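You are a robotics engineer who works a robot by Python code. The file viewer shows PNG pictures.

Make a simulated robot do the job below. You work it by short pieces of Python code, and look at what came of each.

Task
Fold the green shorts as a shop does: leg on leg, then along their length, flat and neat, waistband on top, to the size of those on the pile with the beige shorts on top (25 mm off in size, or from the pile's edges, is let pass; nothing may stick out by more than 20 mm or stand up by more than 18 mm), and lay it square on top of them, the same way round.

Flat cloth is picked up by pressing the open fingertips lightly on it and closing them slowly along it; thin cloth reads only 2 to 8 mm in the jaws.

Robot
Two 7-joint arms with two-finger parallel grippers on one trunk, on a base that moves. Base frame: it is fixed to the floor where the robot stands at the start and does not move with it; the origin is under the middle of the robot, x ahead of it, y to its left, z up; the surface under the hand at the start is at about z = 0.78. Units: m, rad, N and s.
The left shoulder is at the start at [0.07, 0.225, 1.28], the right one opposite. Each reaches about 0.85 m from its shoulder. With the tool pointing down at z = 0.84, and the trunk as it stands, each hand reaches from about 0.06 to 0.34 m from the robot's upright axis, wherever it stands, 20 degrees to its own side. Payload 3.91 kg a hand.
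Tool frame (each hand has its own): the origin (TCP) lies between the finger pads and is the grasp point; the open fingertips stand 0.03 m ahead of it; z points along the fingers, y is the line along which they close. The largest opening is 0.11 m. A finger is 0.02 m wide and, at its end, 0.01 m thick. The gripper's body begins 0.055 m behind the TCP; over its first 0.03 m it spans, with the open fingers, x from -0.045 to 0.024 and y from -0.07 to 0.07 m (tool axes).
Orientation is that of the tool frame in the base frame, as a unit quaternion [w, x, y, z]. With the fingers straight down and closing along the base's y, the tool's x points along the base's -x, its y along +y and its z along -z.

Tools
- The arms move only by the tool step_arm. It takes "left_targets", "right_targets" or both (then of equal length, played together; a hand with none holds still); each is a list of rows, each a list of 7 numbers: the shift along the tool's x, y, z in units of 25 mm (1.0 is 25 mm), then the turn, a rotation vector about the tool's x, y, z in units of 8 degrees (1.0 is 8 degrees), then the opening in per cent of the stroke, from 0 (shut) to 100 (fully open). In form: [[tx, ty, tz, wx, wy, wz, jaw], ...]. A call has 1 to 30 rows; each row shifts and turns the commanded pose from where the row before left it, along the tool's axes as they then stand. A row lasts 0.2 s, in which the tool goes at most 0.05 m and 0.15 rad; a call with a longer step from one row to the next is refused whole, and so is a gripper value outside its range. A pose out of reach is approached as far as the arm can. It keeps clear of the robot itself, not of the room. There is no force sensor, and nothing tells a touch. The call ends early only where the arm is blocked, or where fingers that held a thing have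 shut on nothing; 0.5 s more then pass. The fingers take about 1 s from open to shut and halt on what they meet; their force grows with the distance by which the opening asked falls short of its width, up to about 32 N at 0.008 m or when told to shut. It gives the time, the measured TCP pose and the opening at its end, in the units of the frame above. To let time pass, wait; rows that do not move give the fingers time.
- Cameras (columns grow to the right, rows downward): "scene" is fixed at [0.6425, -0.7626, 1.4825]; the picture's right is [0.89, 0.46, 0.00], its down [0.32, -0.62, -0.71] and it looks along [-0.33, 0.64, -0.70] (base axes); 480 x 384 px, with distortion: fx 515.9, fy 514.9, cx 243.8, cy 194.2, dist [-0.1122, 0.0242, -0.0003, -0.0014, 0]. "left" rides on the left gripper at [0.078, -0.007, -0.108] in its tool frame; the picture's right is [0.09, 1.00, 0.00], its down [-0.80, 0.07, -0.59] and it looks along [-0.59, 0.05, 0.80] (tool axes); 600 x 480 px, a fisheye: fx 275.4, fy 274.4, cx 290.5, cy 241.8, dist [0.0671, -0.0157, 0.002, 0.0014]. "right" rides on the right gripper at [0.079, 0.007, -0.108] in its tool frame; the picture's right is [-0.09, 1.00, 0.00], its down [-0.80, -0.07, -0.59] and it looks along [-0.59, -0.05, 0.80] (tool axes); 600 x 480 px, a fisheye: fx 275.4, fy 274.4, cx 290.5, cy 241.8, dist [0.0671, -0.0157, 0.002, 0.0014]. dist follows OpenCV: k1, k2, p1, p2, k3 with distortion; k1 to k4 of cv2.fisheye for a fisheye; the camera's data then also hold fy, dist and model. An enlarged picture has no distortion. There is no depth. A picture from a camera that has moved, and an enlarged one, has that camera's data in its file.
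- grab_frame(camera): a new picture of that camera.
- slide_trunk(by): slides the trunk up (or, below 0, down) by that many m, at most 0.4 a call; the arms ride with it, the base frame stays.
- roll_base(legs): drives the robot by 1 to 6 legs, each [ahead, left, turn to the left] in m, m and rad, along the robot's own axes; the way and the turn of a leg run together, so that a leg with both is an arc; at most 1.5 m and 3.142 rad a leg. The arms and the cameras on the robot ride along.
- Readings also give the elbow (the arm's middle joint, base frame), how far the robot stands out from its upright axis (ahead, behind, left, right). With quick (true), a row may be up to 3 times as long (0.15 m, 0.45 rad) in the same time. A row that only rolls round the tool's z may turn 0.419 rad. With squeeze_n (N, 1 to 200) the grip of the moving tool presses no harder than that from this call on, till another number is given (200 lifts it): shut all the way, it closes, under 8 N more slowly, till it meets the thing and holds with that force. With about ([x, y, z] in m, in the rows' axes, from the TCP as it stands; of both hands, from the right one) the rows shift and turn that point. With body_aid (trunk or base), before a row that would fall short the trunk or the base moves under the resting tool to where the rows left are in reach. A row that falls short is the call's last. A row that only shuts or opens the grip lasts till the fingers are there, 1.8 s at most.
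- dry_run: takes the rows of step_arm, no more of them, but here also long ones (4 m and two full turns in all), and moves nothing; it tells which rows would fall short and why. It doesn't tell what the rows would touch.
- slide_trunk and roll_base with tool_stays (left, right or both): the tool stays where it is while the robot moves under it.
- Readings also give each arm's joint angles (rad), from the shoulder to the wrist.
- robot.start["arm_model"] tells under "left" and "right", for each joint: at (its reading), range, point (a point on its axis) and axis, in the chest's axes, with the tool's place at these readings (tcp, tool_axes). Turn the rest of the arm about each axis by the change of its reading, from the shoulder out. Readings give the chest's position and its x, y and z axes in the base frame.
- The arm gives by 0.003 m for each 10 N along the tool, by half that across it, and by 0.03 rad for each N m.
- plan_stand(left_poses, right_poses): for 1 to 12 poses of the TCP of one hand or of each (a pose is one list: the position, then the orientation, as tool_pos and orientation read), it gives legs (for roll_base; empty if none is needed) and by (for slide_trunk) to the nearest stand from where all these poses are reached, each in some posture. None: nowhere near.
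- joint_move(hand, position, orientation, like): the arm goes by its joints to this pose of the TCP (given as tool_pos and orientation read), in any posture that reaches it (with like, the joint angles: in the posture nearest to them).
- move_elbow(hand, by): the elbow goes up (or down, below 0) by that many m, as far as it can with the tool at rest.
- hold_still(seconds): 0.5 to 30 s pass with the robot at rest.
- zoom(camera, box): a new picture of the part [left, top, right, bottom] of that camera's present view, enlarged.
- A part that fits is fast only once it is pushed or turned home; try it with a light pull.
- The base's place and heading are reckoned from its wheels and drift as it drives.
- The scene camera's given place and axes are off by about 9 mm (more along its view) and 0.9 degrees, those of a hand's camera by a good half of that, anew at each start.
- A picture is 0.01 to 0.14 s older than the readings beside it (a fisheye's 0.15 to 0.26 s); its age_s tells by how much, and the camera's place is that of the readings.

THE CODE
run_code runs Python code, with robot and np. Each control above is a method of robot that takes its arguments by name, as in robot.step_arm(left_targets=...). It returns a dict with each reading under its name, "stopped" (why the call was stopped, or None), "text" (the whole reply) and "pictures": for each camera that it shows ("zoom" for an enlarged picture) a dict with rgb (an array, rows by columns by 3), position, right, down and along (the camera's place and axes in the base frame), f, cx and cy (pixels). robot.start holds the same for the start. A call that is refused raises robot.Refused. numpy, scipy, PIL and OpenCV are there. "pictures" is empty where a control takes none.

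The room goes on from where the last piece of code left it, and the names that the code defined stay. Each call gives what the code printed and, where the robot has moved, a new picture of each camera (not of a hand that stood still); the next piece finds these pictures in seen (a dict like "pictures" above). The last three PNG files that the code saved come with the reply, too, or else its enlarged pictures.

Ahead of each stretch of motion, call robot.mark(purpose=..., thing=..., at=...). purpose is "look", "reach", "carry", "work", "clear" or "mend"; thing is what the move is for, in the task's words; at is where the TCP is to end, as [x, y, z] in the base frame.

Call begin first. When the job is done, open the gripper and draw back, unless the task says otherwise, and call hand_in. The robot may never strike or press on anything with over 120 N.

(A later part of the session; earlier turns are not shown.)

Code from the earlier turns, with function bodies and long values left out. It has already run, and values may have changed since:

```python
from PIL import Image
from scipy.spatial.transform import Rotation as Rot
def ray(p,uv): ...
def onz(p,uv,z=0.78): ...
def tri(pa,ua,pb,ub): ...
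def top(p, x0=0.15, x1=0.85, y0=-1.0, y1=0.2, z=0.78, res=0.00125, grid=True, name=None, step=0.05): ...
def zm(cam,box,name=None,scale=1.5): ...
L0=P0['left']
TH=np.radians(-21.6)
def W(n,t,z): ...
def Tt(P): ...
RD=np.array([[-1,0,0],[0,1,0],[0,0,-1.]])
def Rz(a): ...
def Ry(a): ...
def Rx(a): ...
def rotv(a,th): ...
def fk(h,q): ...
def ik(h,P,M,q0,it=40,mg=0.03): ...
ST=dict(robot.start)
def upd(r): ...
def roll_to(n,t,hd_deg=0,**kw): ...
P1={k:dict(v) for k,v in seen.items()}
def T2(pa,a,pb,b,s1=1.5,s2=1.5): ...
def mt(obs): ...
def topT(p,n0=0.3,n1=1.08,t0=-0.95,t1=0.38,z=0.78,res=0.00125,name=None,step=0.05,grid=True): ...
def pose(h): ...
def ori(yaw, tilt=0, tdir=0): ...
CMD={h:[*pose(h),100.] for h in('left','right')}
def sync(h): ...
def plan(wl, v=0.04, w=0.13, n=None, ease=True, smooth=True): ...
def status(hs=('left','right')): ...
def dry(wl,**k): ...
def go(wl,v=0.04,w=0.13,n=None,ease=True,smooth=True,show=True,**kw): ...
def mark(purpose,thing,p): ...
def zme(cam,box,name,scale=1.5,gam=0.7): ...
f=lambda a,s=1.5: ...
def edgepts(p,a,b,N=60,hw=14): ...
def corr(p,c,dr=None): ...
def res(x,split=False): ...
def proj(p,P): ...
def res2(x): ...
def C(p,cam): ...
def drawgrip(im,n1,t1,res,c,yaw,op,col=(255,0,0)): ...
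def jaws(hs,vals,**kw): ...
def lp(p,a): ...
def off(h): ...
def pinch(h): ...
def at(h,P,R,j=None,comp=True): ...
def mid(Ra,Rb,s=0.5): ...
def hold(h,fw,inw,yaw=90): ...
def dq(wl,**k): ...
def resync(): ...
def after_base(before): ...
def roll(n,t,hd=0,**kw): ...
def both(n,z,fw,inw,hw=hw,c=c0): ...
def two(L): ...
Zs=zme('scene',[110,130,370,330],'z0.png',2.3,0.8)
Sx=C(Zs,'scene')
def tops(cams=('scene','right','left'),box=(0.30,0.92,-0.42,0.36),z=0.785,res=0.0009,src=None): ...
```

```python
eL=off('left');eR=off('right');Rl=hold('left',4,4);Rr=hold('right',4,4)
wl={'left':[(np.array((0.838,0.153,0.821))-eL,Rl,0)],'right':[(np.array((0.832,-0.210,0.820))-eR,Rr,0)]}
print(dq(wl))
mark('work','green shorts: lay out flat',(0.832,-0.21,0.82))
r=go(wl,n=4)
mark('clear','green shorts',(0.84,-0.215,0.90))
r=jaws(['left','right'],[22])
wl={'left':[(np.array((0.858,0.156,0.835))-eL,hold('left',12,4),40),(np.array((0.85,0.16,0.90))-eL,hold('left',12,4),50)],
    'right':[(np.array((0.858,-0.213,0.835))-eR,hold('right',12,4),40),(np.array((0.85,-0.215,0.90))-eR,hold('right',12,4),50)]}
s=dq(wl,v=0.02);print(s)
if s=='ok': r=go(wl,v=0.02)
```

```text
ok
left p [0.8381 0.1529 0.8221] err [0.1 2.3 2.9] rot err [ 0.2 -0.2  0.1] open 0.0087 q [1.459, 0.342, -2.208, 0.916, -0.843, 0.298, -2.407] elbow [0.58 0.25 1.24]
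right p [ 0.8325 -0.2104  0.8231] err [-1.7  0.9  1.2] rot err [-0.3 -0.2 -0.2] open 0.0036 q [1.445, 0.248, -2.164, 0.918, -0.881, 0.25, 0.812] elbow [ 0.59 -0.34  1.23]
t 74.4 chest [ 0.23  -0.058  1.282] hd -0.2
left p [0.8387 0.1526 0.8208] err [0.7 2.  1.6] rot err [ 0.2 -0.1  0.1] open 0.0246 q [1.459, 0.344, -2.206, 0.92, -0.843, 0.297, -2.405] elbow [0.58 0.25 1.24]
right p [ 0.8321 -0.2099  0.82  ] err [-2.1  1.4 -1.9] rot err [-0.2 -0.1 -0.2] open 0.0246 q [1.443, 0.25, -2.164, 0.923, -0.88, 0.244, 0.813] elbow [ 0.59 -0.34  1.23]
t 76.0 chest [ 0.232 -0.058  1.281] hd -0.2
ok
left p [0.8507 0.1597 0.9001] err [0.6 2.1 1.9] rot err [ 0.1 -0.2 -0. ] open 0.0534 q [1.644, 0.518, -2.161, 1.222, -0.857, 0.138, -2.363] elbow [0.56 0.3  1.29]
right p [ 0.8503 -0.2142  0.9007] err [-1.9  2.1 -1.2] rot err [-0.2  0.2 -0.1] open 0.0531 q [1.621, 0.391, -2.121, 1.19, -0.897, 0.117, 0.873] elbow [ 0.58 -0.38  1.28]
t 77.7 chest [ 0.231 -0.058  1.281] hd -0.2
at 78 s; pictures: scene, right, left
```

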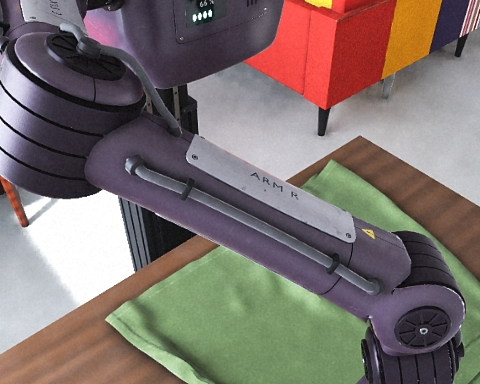

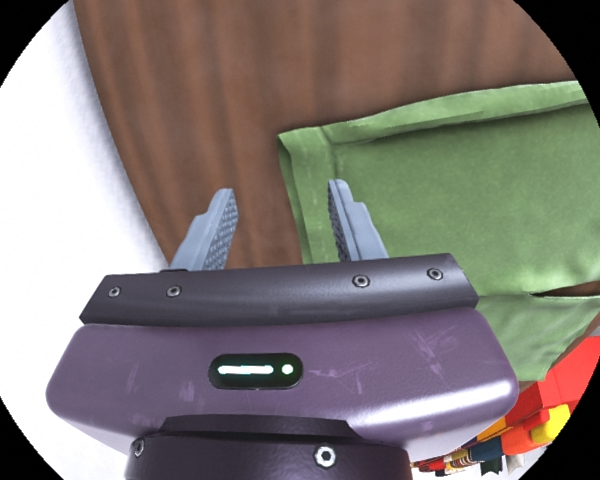

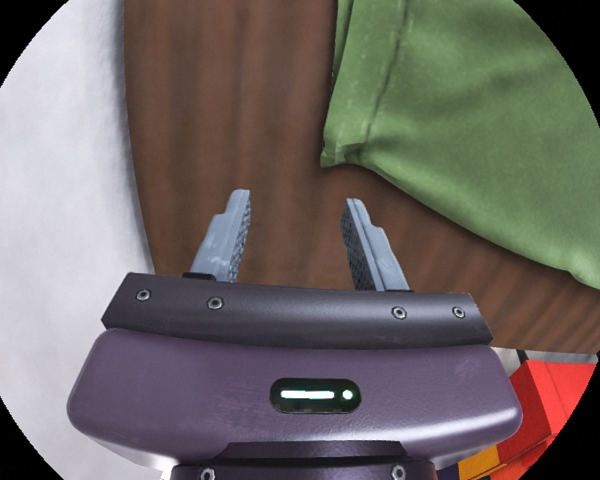

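```python
P6={k:dict(v) for k,v in seen.items()}
Zr6=zme('right',[260,40,600,260],'z0.png',1.8,0.9)
Zs6=zme('scene',[90,270,240,384],'z1.png',2,0.9)
a=[topT(C(seen[c],c),0.30,0.92,-0.42,0.36,0.787,0.0011) for c in ('scene','right','left')]
Image.fromarray(np.vstack([np.hstack(a[:2]),np.hstack([a[2],0*a[2]])])).save('a.png')
```

```text
at 78 s; pictures: z0.png, z1.png, a.png
```

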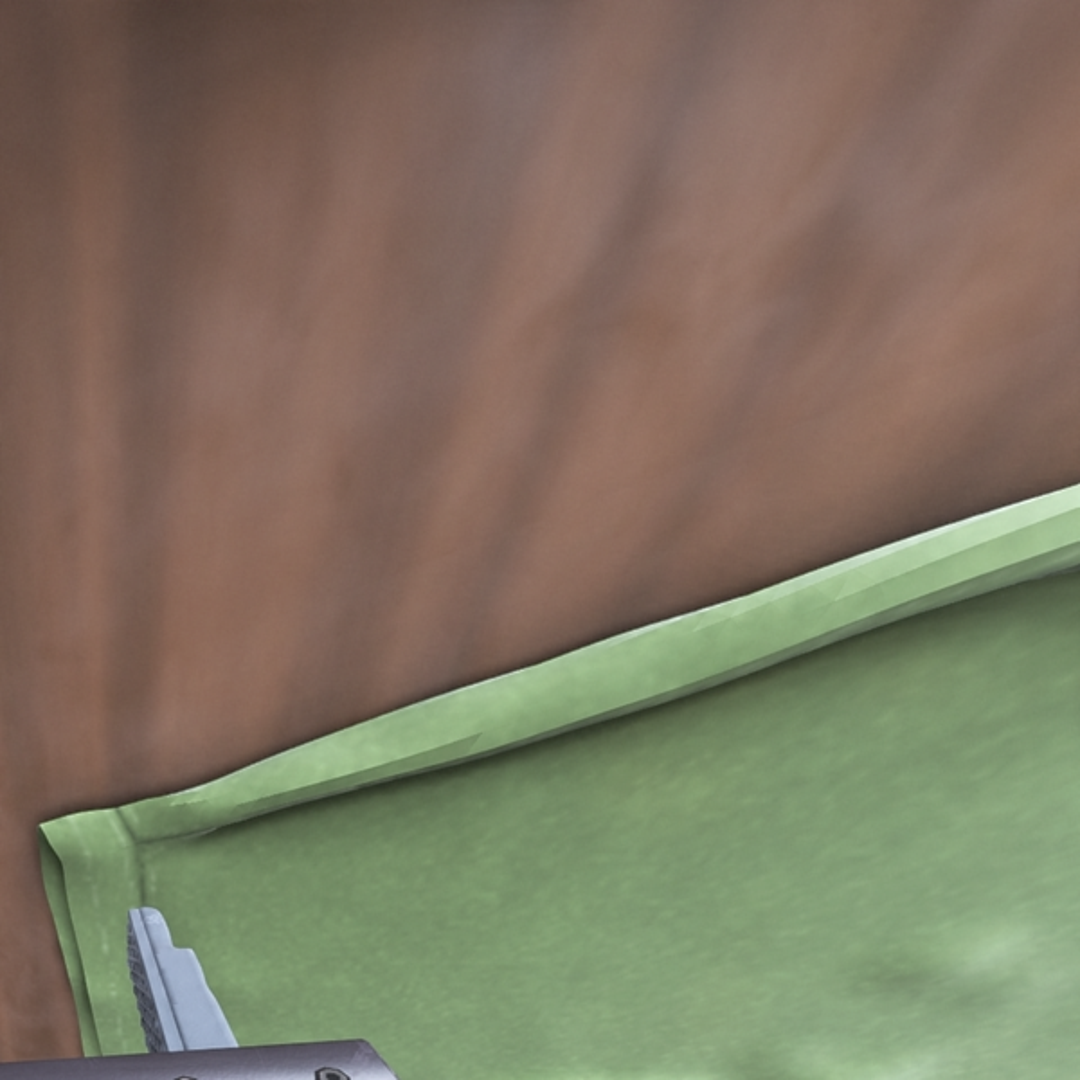

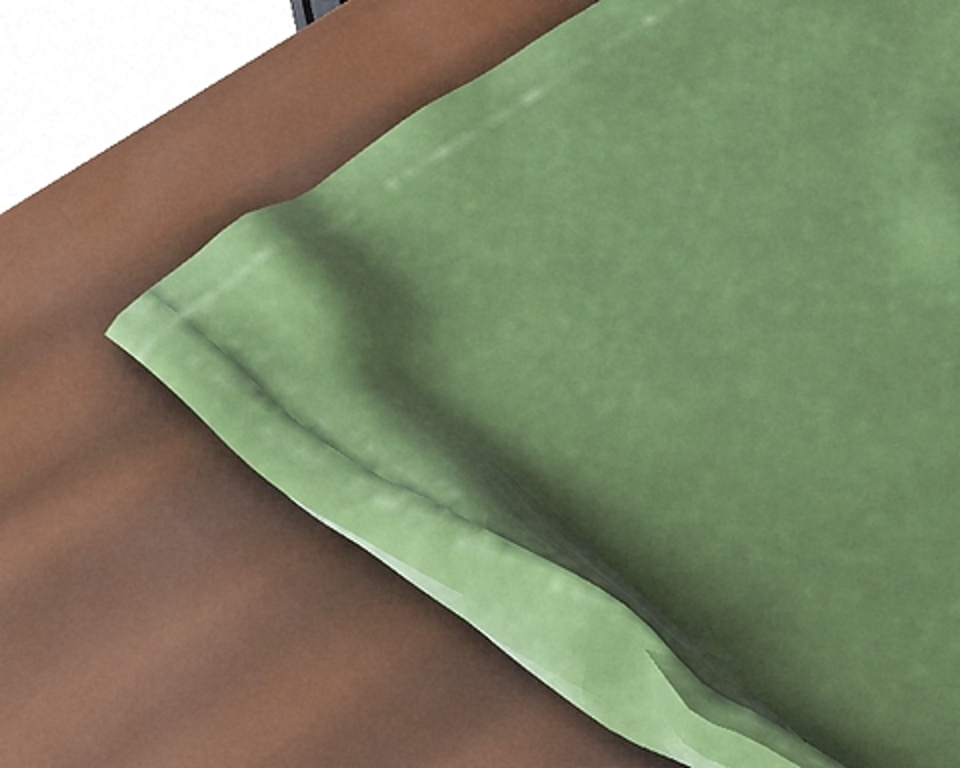

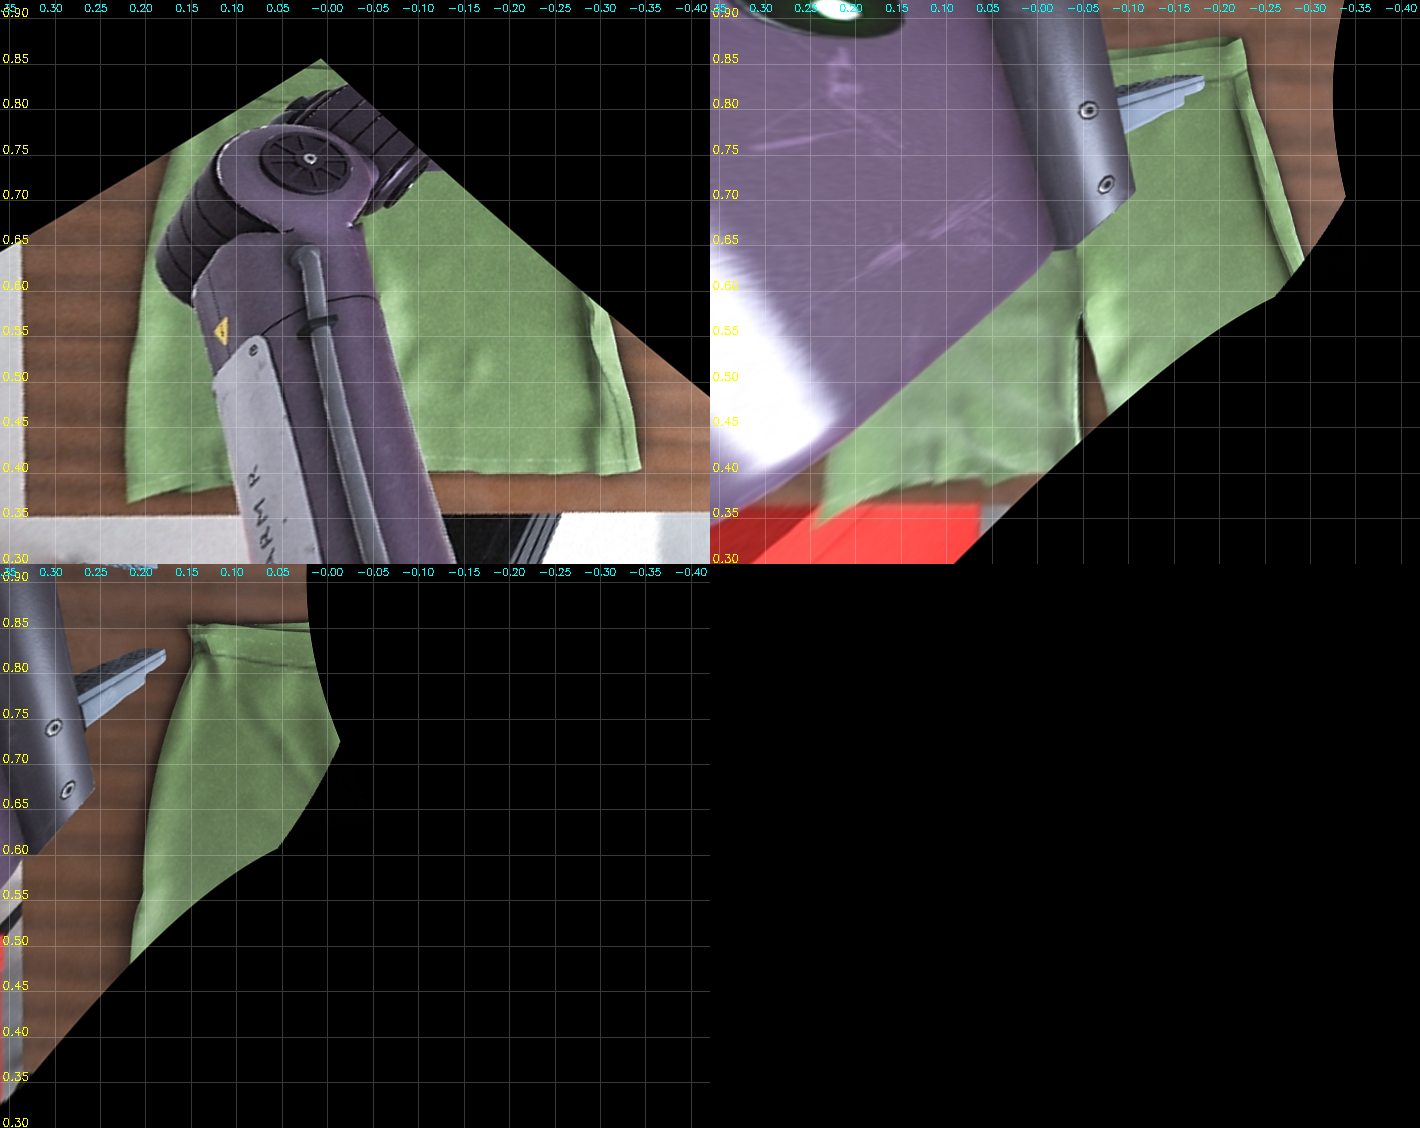

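```python
OFF={h:off(h) for h in('left','right')}
def tp(h,P,R,j=None): return (np.array(P,float)-OFF[h],R,j)
wl={'left':[tp('left',(0.76,0.17,1.02),ori(135),60),tp('left',(0.66,0.17,1.08),ori(180),60)],
    'right':[tp('right',(0.73,-0.225,0.91),ori(100),90),tp('right',(0.62,-0.232,0.86),ori(106),100)]}
s=dq(wl);print(s)
if s=='ok':
    mark('reach','green shorts, rolled right side seam',(0.62,-0.232,0.86))
    r=go(wl)
```

```text
ok
left p [0.6605 0.1703 1.0798] err [1.1 2.4 1.7] rot err [0.2 0.2 0.1] open 0.0645 q [2.232, 0.853, -2.166, 2.023, -1.328, 0.34, -0.485] elbow [0.47 0.38 1.4 ]
right p [ 0.619  -0.2323  0.8595] err [-2.9  1.7 -1.7] rot err [-0.4 -0.1 -0.3] open 0.1092 q [1.604, 0.684, -2.171, 1.916, -1.014, -0.169, 0.904] elbow [ 0.54 -0.46  1.28]
t 81.1 chest [ 0.23  -0.058  1.281] hd -0.2
at 81 s; pictures: scene, right, left
```

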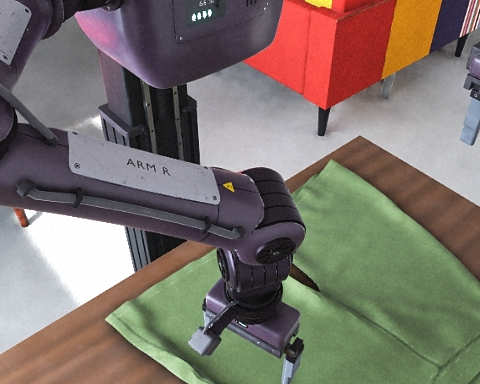

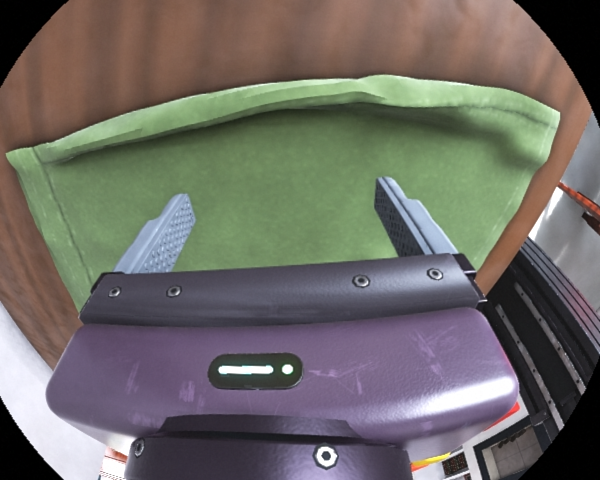

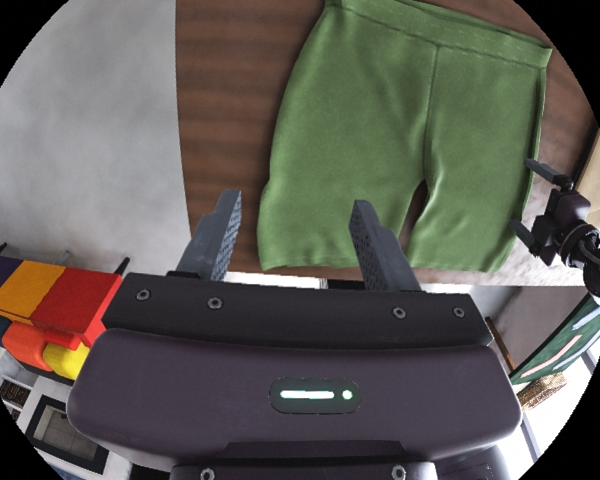

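```python
P7={k:dict(v) for k,v in seen.items()}
Zl7=zme('left',[240,0,570,290],'z0.png',1.8,0.7)
topT(C(Zl7,'left'),0.30,0.92,-0.42,0.36,0.785,0.0008,name='a.png')
topT(C(seen['right'],'right'),0.35,0.92,-0.40,-0.15,0.787,0.0006,name='b.png')
```

```text
at 81 s; pictures: z0.png, a.png, b.png
```

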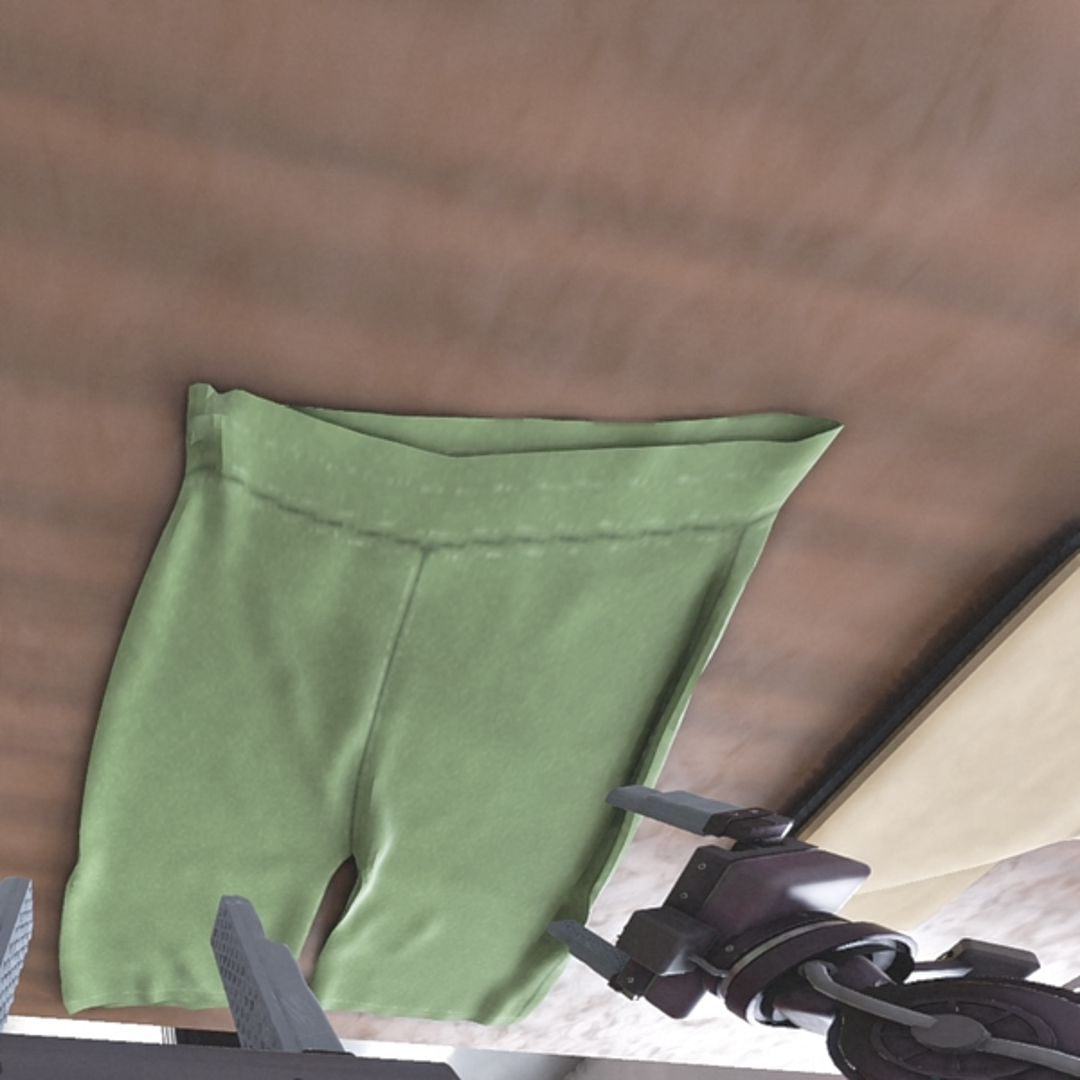

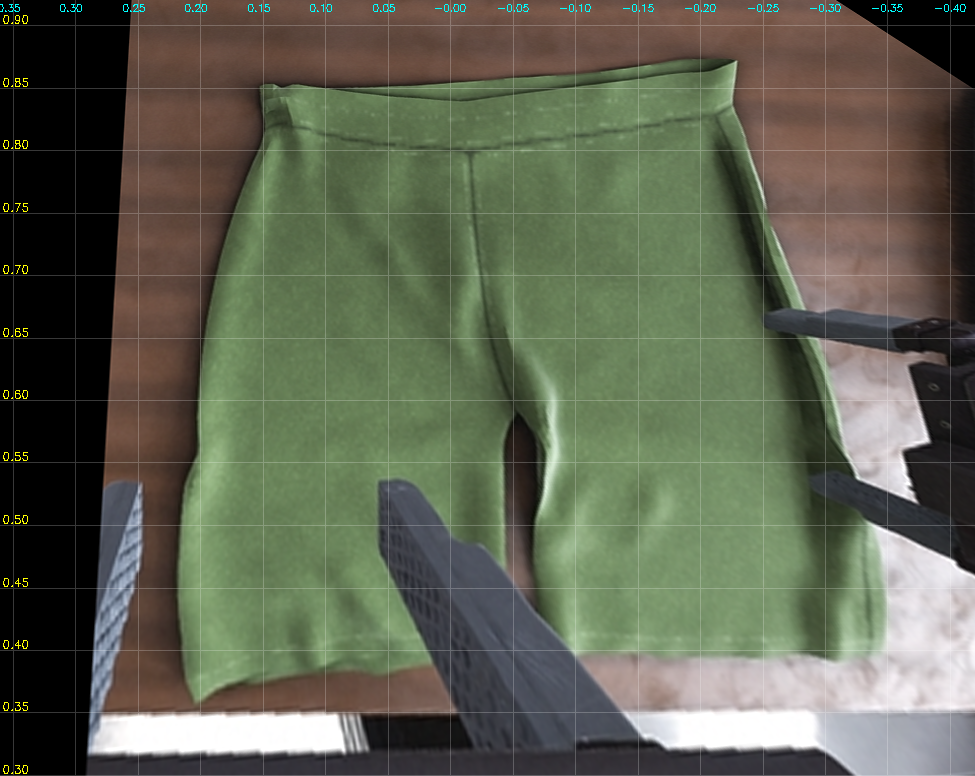

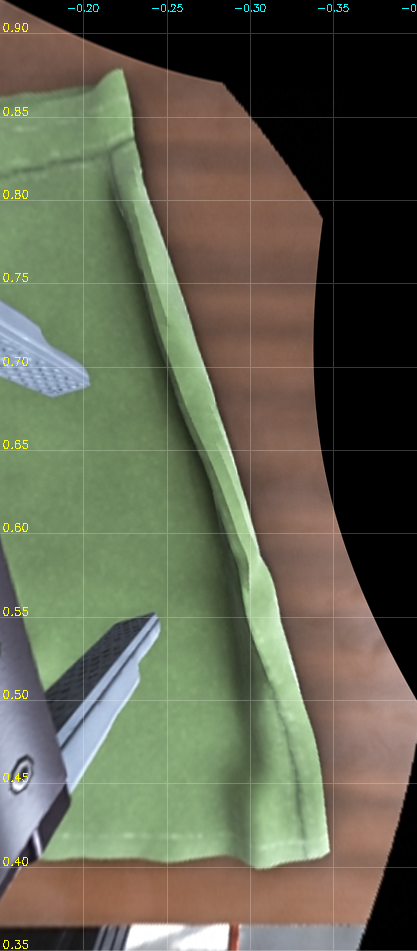

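```python
OFF['right']=off('right')
mark('work','green shorts: smooth the right side seam',(0.68,-0.325,0.817))
wl={'right':[tp('right',(0.645,-0.228,0.825),ori(106),100),tp('right',(0.650,-0.240,0.8165),None,None),tp('right',(0.668,-0.302,0.8165),None,None)]}
r=go(wl,v=0.013)
```

```text
right p [ 0.6688 -0.302   0.8169] err [-2.1  1.7 -1.3] rot err [-0.4  0.   0.1] open 0.1092 q [1.499, 0.764, -2.162, 1.653, -0.935, -0.106, 0.59] elbow [ 0.52 -0.48  1.25]
t 84.3 chest [ 0.23  -0.058  1.282] hd -0.2
at 84 s; pictures: scene, right
```

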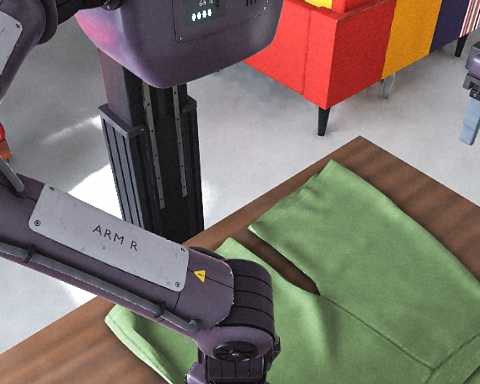

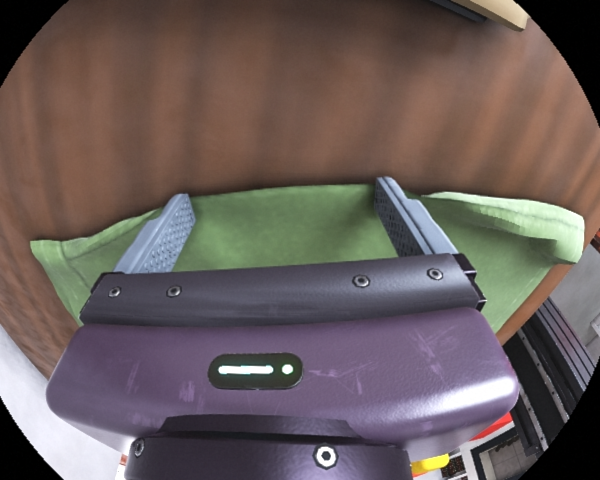

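```python
Zr8=zme('right',[380,150,600,330],'z0.png',1.6,0.9)
Zl8=zme('left',[420,20,580,290],'z1.png',1.8,0.7)
topT(C(seen['right'],'right'),0.35,0.92,-0.42,-0.2,0.785,0.0006,name='b.png')
```

```text
at 84 s; pictures: z0.png, z1.png, b.png
```

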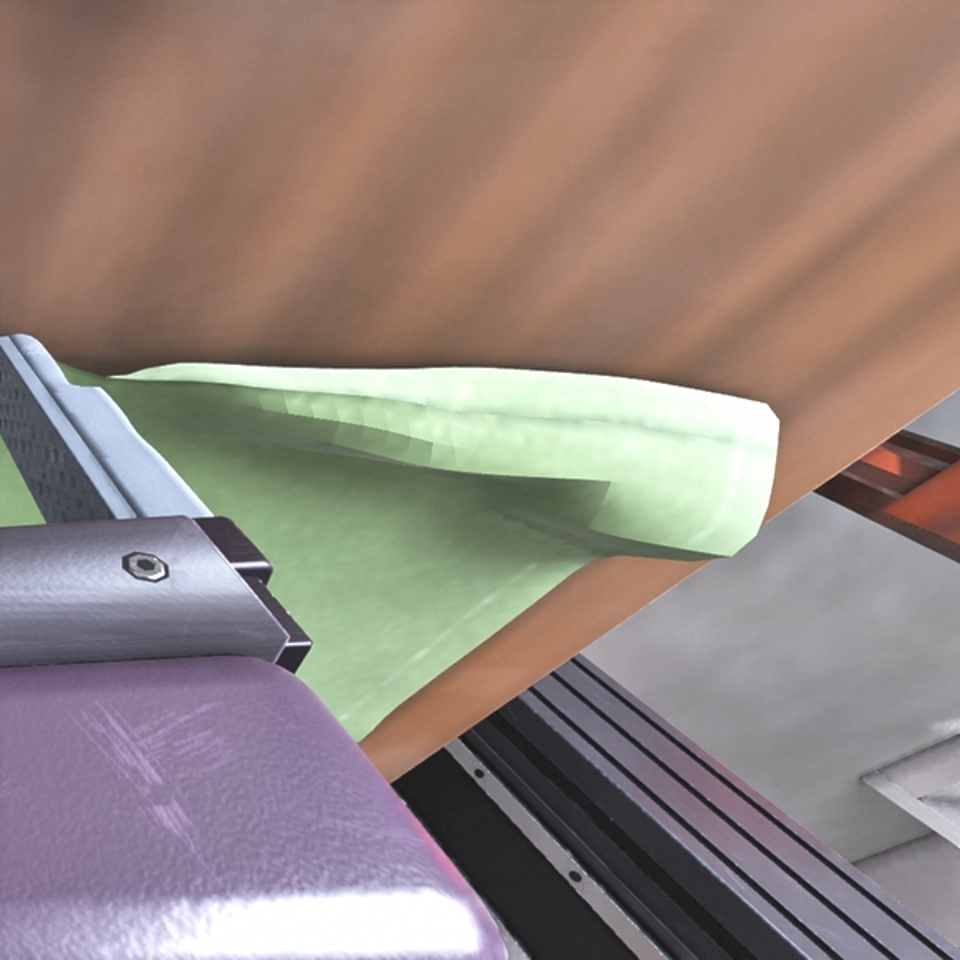

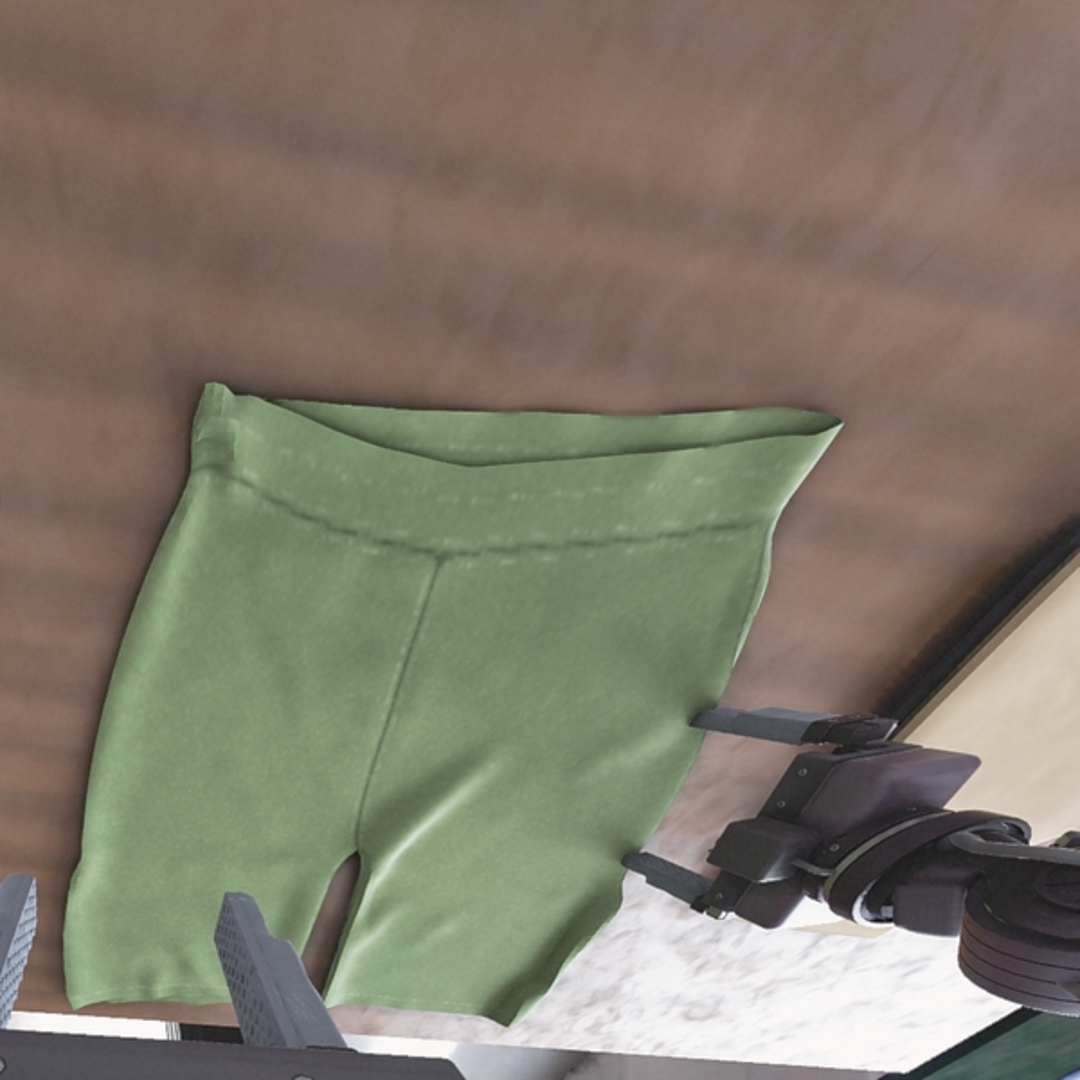

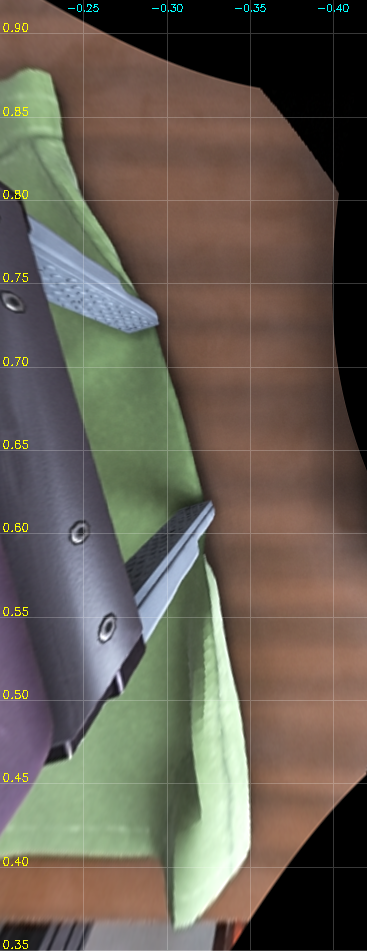

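```python
mark('work','green shorts: smooth the right side seam',(0.49,-0.345,0.817))
wl={'right':[tp('right',(0.668,-0.312,0.835),None,100),tp('right',(0.58,-0.28,0.86),ori(100),None),tp('right',(0.487,-0.268,0.835),ori(94),None),tp('right',(0.485,-0.278,0.8175),None,None)]}
s=dq(wl,v=0.03);print(s)
if s=='ok':
    r=go(wl,v=0.03)
    r=go({'right':[tp('right',(0.490,-0.338,0.8175),None,None)]},v=0.013)
    Zl8=zme('left',[420,20,580,290],'z1.png',1.8,0.7)
```

```text
ok
right p [ 0.4854 -0.2779  0.8175] err [-2.5  1.8 -1.7] rot err [-0.1 -0.1 -0.2] open 0.1092 q [1.333, 1.014, -2.18, 2.189, -0.923, -0.552, 0.962] elbow [ 0.46 -0.53  1.23]
t 86.6 chest [ 0.229 -0.059  1.281] hd -0.2
right p [ 0.4909 -0.3378  0.8182] err [-2.   1.9 -1. ] rot err [-0.1 -0.1 -0.2] open 0.1092 q [1.314, 1.257, -2.142, 2.166, -0.885, -0.496, 0.688] elbow [ 0.4  -0.56  1.24]
t 88.3 chest [ 0.229 -0.059  1.281] hd -0.2
at 88 s; pictures: scene, right, z1.png
```

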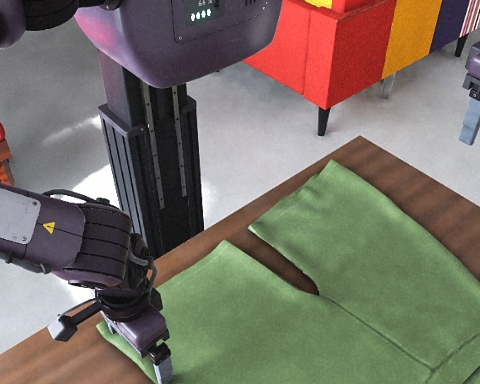

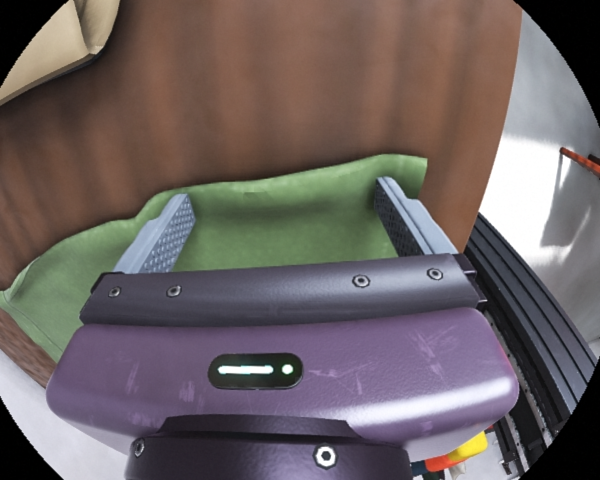

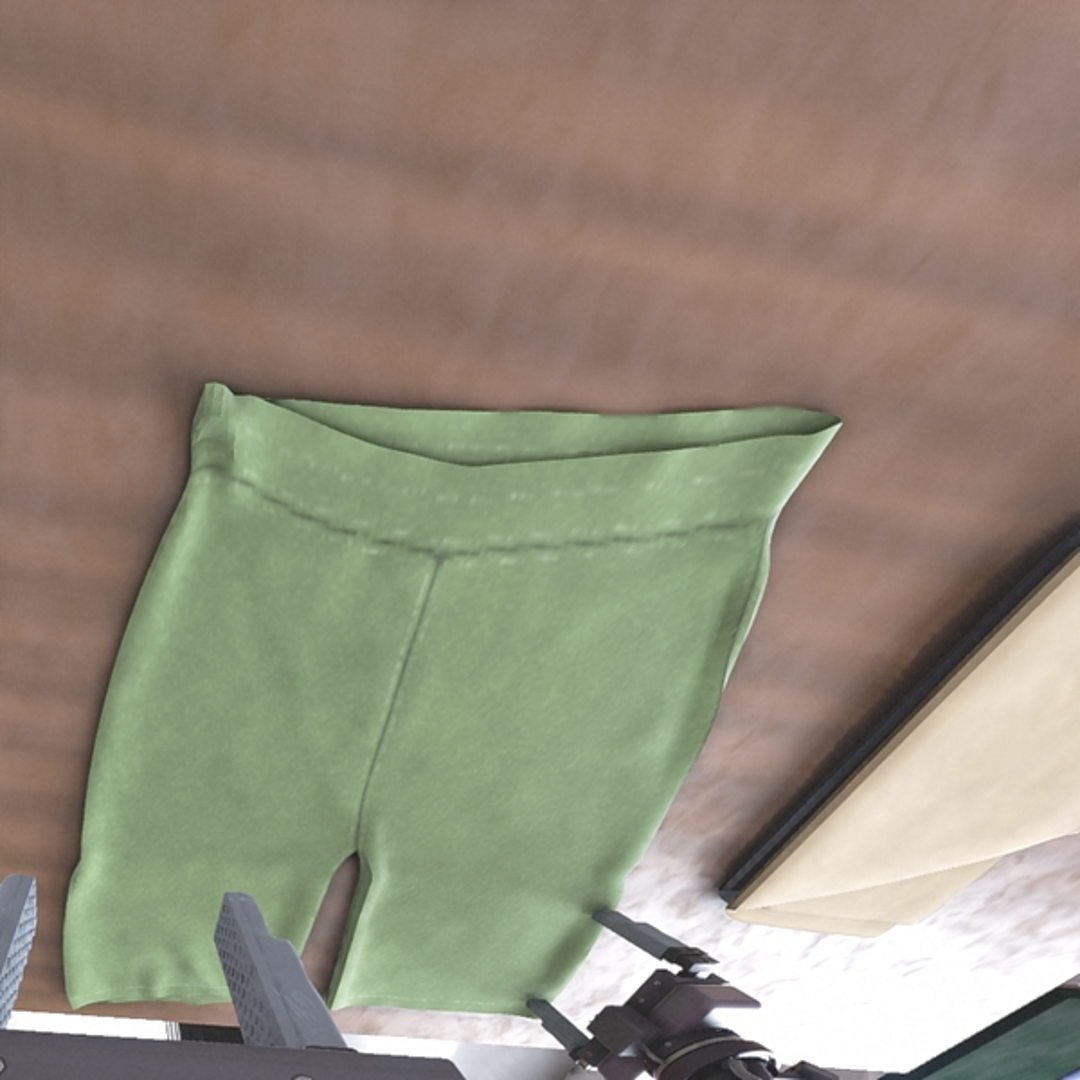

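```python
P8={k:dict(v) for k,v in seen.items()};P8['left']=robot.grab_frame(camera='left')['pictures']['left']
topT(C(P8['left'],'left'),0.30,0.92,-0.62,0.36,0.785,0.0008,name='a.png')
topT(C(seen['scene'],'scene'),0.30,0.92,-0.42,0.36,0.785,0.0008,name='b.png')
topT(C(P1['left'],'left'),0.5,0.95,-0.75,-0.35,0.802,0.0005,name='c.png',step=0.025)
```

```text
at 88 s; pictures: a.png, b.png, c.png
```

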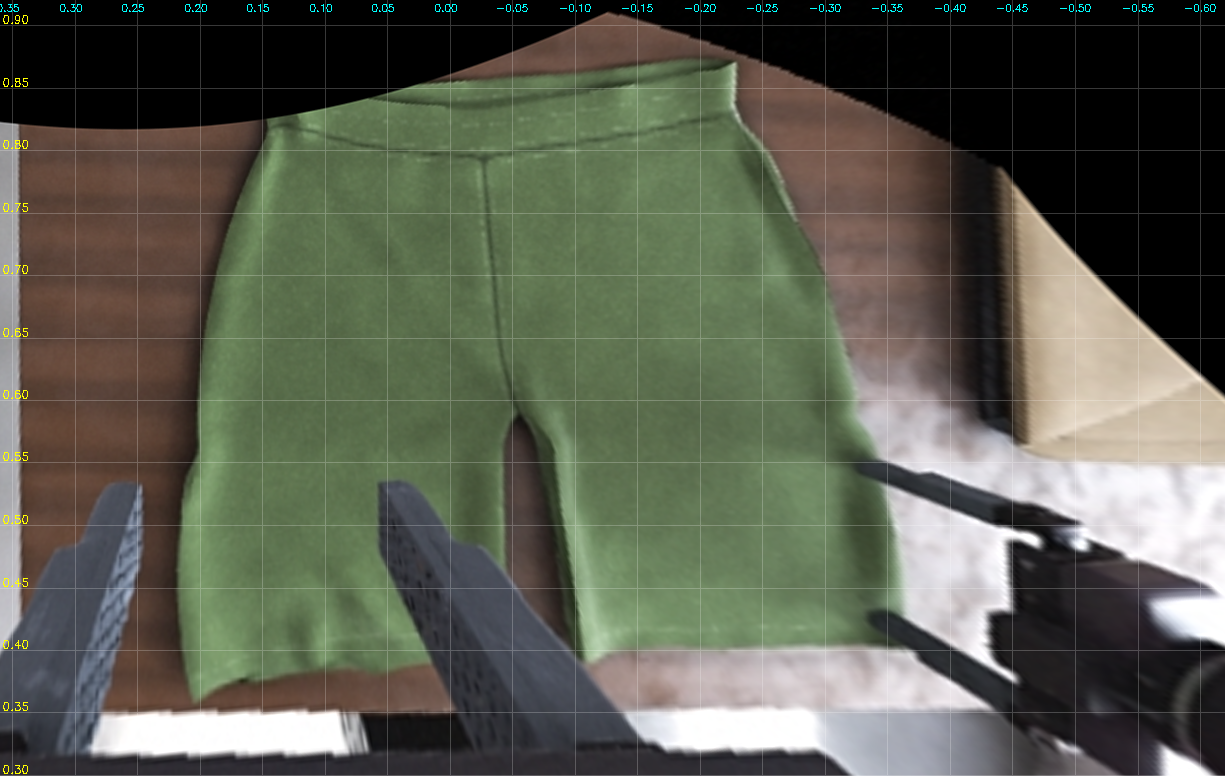

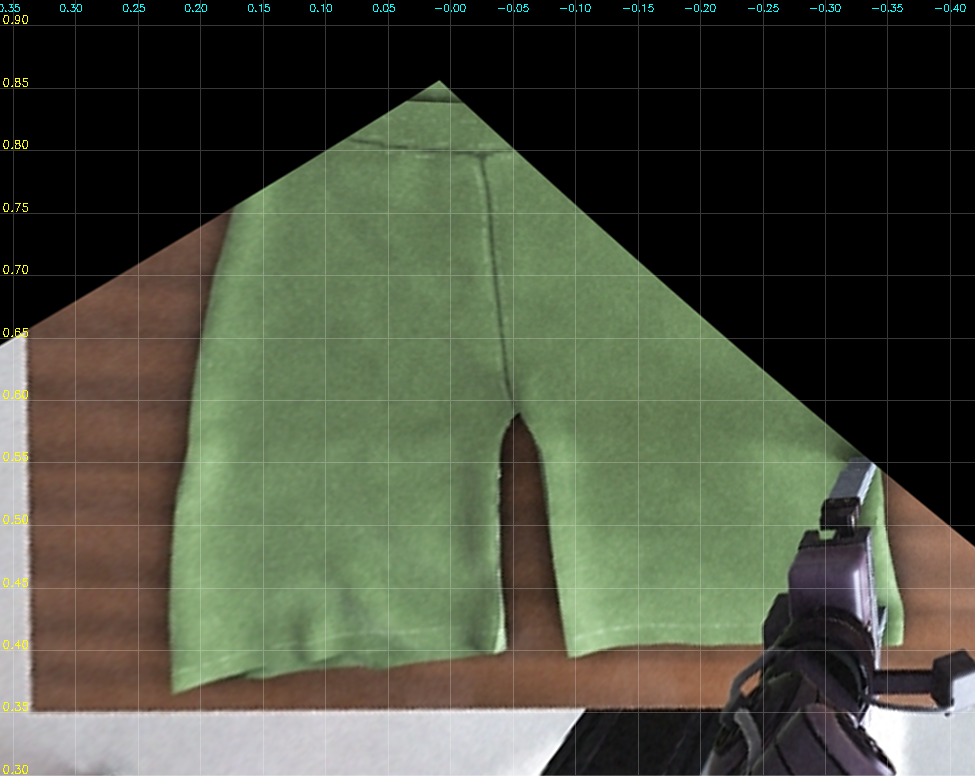

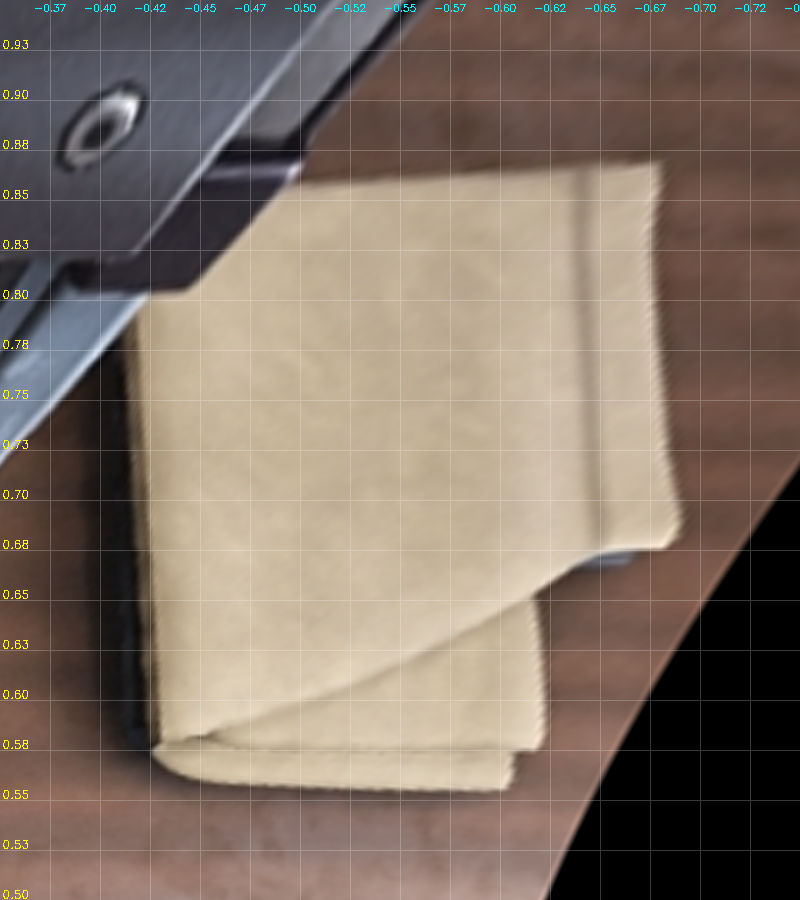

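```python
def basepose():
    x,y,h=ST['robot x, y, heading'];p=Tt(np.array([x,y,0.]));return p[0],p[1],np.degrees(h-TH)
def emu(B,w,B0=None):
    # a pose meant for the stand B, as it is with the base at B0
    B0=B0 or basepose();P,R,j=w;D=Rz(B0[2]-B[2])
    return (D@(np.array(P,float)-[B[0],B[1],0])+[B0[0],B0[1],0],D@R,j)
def longdry(wl):
    rows={}
    for h,ws in wl.items():
        p,R=CMD[h][:2];j=CMD[h][2];rr=[]
        for P,R2,j2 in ws:
            P=np.array(P,float);j=j if j2 is None else j2
            rr.append([*(R.T@(P-p)/0.025).tolist(),*(np.degrees(Rot.from_matrix(R.T@R2).as_rotvec())/8).tolist(),float(j)]);p,R=P,R2
        rows[h+'_targets']=rr
    t=robot.dry_run(**rows)['text'];return t
def tip(P,R,j=None,d=0.03): return (np.array(P,float)-R[:,2]*d,R,j)
def lean(yaw,fw=0,side=0): return Rz(3.6)@Rx(side)@Ry(-fw)@Rz(yaw)@RD   # fw: fingers point forward; side>0: fingers point left
print(lean(180,0,30)[:,2],basepose())
for BA,ft in(((0.17,0.0,10),35),((0.18,0.0,12),30),((0.19,0.0,14),25)):
    Ln=[tip((0.41,0.205,0.88),lean(180)),tip((0.41,0.205,0.782),lean(180)),tip((0.42,0.135,0.91),lean(180))]
    Rn=[tip((0.82,0.133,0.88),lean(180,ft)),tip((0.82,0.133,0.782),lean(180,ft)),tip((0.822,0.10,0.85),lean(180,ft))]
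    a0=np.array([0.42,0.135]);b0=np.array([0.822,0.10]);a1=np.array([0.447,-0.28]);b1=np.array([0.838,-0.185])
    ang=lambda v:np.degrees(np.arctan2(v[1],v[0]));dh=ang(b1-a1)-ang(b0-a0)
    pb=a1+Rz(dh)[:2,:2]@(np.array(BA[:2])-a0);BB=(pb[0],pb[1],BA[2]+dh)
    L2=[tip((0.447,-0.34,0.795),lean(180,0,15))];R2=[tip((0.84,-0.215,0.795),lean(180,ft-10,30))]
    wl={'left':[(CMD['left'][0],CMD['left'][1],None)]+[emu(BA,w) for w in Ln]+[emu(BB,w) for w in L2],
        'right':[(CMD['right'][0]+[0,0,0.08],CMD['right'][1],None)]+[emu(BA,w) for w in Rn]+[emu(BB,w) for w in R2]}
    print(BA,np.round(BB,3),longdry(wl))
```

```text
[-0.03139526  0.49901336 -0.8660254 ] (np.float64(0.22397984211536304), np.float64(-0.060173086392315424), np.float64(-0.17239621497128113))
(0.17, 0.0, 10) [ 0.253 -0.488 28.632] every row is in reach
(0.18, 0.0, 12) [ 0.263 -0.485 30.632] every row is in reach
(0.19, 0.0, 14) [ 0.272 -0.481 32.632] every row is in reach
at 88 s; pictures: scene
```

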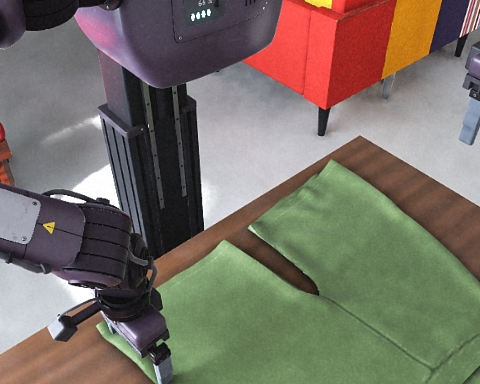

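```python
print('leg foot',Tt(onz(C(L0,'left'),[(337,112)],0.0)).round(3))
for BA,ft in(((0.17,-0.01,12),28),((0.17,-0.01,12),20),((0.18,-0.01,12),20),((0.18,-0.02,12),25),((0.18,-0.01,14),15),((0.18,-0.01,10),22)):
    Ln=[tip((0.41,0.205,0.88),lean(180)),tip((0.41,0.205,0.782),lean(180)),tip((0.42,0.135,0.91),lean(180))]
    Rn=[tip((0.82,0.133,0.88),lean(180,ft)),tip((0.82,0.133,0.782),lean(180,ft)),tip((0.822,0.10,0.85),lean(180,ft))]
    pb=a1+Rz(dh)[:2,:2]@(np.array(BA[:2])-a0);BB=(pb[0],pb[1],BA[2]+dh)
    L2=[tip((0.447,-0.34,0.795),lean(180,0,25))];R2=[tip((0.84,-0.215,0.795),lean(180,10,30))]
    wl={'left':[(CMD['left'][0],CMD['left'][1],None)]+[emu(BA,w) for w in Ln]+[emu(BB,w) for w in L2],
        'right':[(CMD['right'][0]+[0,0,0.08],CMD['right'][1],None)]+[emu(BA,w) for w in Rn]+[emu(BB,w) for w in R2]}
    print(BA,ft,np.round(BB,3),longdry(wl)[:250])
```

```text
leg foot [[0.389 0.305 0.   ]]
(0.17, -0.01, 12) 28 [ 0.256 -0.497 30.632] every row is in reach
(0.17, -0.01, 12) 20 [ 0.256 -0.497 30.632] right hand would fall short: row 3 (row 3: the arm would meet the robot's body; short by 0.017 m and 0.0 rad; another posture of the arm reaches the last pose; with body_aid the robot looks for a place from which the rows are in reach)
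(0.18, -0.01, 12) 20 [ 0.266 -0.494 30.632] every row is in reach
(0.18, -0.02, 12) 25 [ 0.269 -0.504 30.632] every row is in reach
(0.18, -0.01, 14) 15 [ 0.266 -0.494 32.632] left hand would fall short: row 5 (row 5: the arm would meet the robot's body; short by 0.008 m and 0.035 rad; another posture of the arm reaches the last pose; with body_aid the robot looks for a place from which the rows are in reach)
(0.18, -0.01, 10) 22 [ 0.266 -0.494 28.632] right hand would fall short: row 3 (row 3: the arm would meet the robot's body; short by 0.009 m and 0.0 rad; another posture of the arm reaches the last pose; with body_aid the robot looks for a place from which the rows are in reach)
at 88 s; pictures: scene
```

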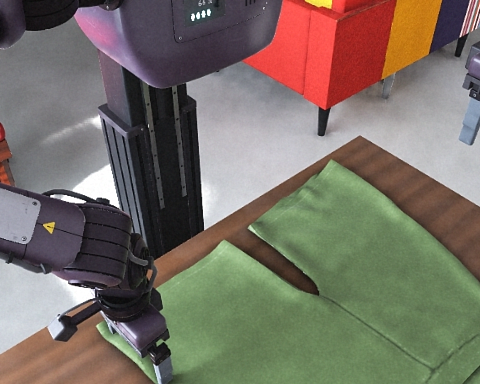

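```python
BA=(0.178,-0.01,12);ft=28
OFF={h:off(h) for h in('left','right')}
def o(h,w): return (w[0]-OFF[h],w[1],w[2])
Lp=emu(BA,tip((0.415,0.203,0.86),lean(180),45));Rp=emu(BA,tip((0.815,0.13,0.85),lean(180,ft),42))
wl={'left':[(CMD['left'][0]+[-0.01,0,-0.005],CMD['left'][1],None),((CMD['left'][0]+Lp[0])/2+[-0.03,0.02,0],mid(CMD['left'][1],Lp[1]),50),o('left',Lp)],
    'right':[(CMD['right'][0]+[0.005,-0.005,0.04],CMD['right'][1],100),(np.array([0.70,-0.19,0.92]),mid(CMD['right'][1],Rp[1]),60),o('right',Rp)]}
s=dq(wl);print(s)
if s=='ok':
    mark('reach','green shorts, left hem corner and left waist corner',(0.80,0.13,0.877))
    r=go(wl)
    r=roll(*BA)
```

```text
ok
left p [0.5009 0.0996 0.8901] err [0.5 2.9 2.1] rot err [-0.   0.2  0. ] open 0.0504 q [1.618, 0.731, -2.19, 2.318, -1.094, -0.36, -0.232] elbow [0.53 0.35 1.28]
right p [ 0.863  -0.0554  0.8756] err [-1.2  2.1 -1.9] rot err [-0.4 -0.1 -0.2] open 0.0453 q [1.503, -0.087, -2.161, 0.948, -0.906, -0.208, -0.286] elbow [ 0.59 -0.24  1.25]
t 92.6 chest [ 0.23  -0.057  1.282] hd -0.2
left p [0.4153 0.2055 0.8901] err [-0.1  2.9  2.1] rot err [-0.1  0.2  0. ] open 0.0504 q [1.618, 0.731, -2.19, 2.318, -1.094, -0.36, -0.23] elbow [0.39 0.46 1.28]
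right p [0.802  0.1316 0.8758] err [-1.6  1.8 -1.9] rot err [-0.4 -0.2 -0.2] open 0.0453 q [1.503, -0.087, -2.161, 0.948, -0.906, -0.208, -0.286] elbow [ 0.58 -0.11  1.25]
t 94.4 chest [ 0.184 -0.005  1.282] hd 12.5
at 94 s; pictures: scene, right, left
```

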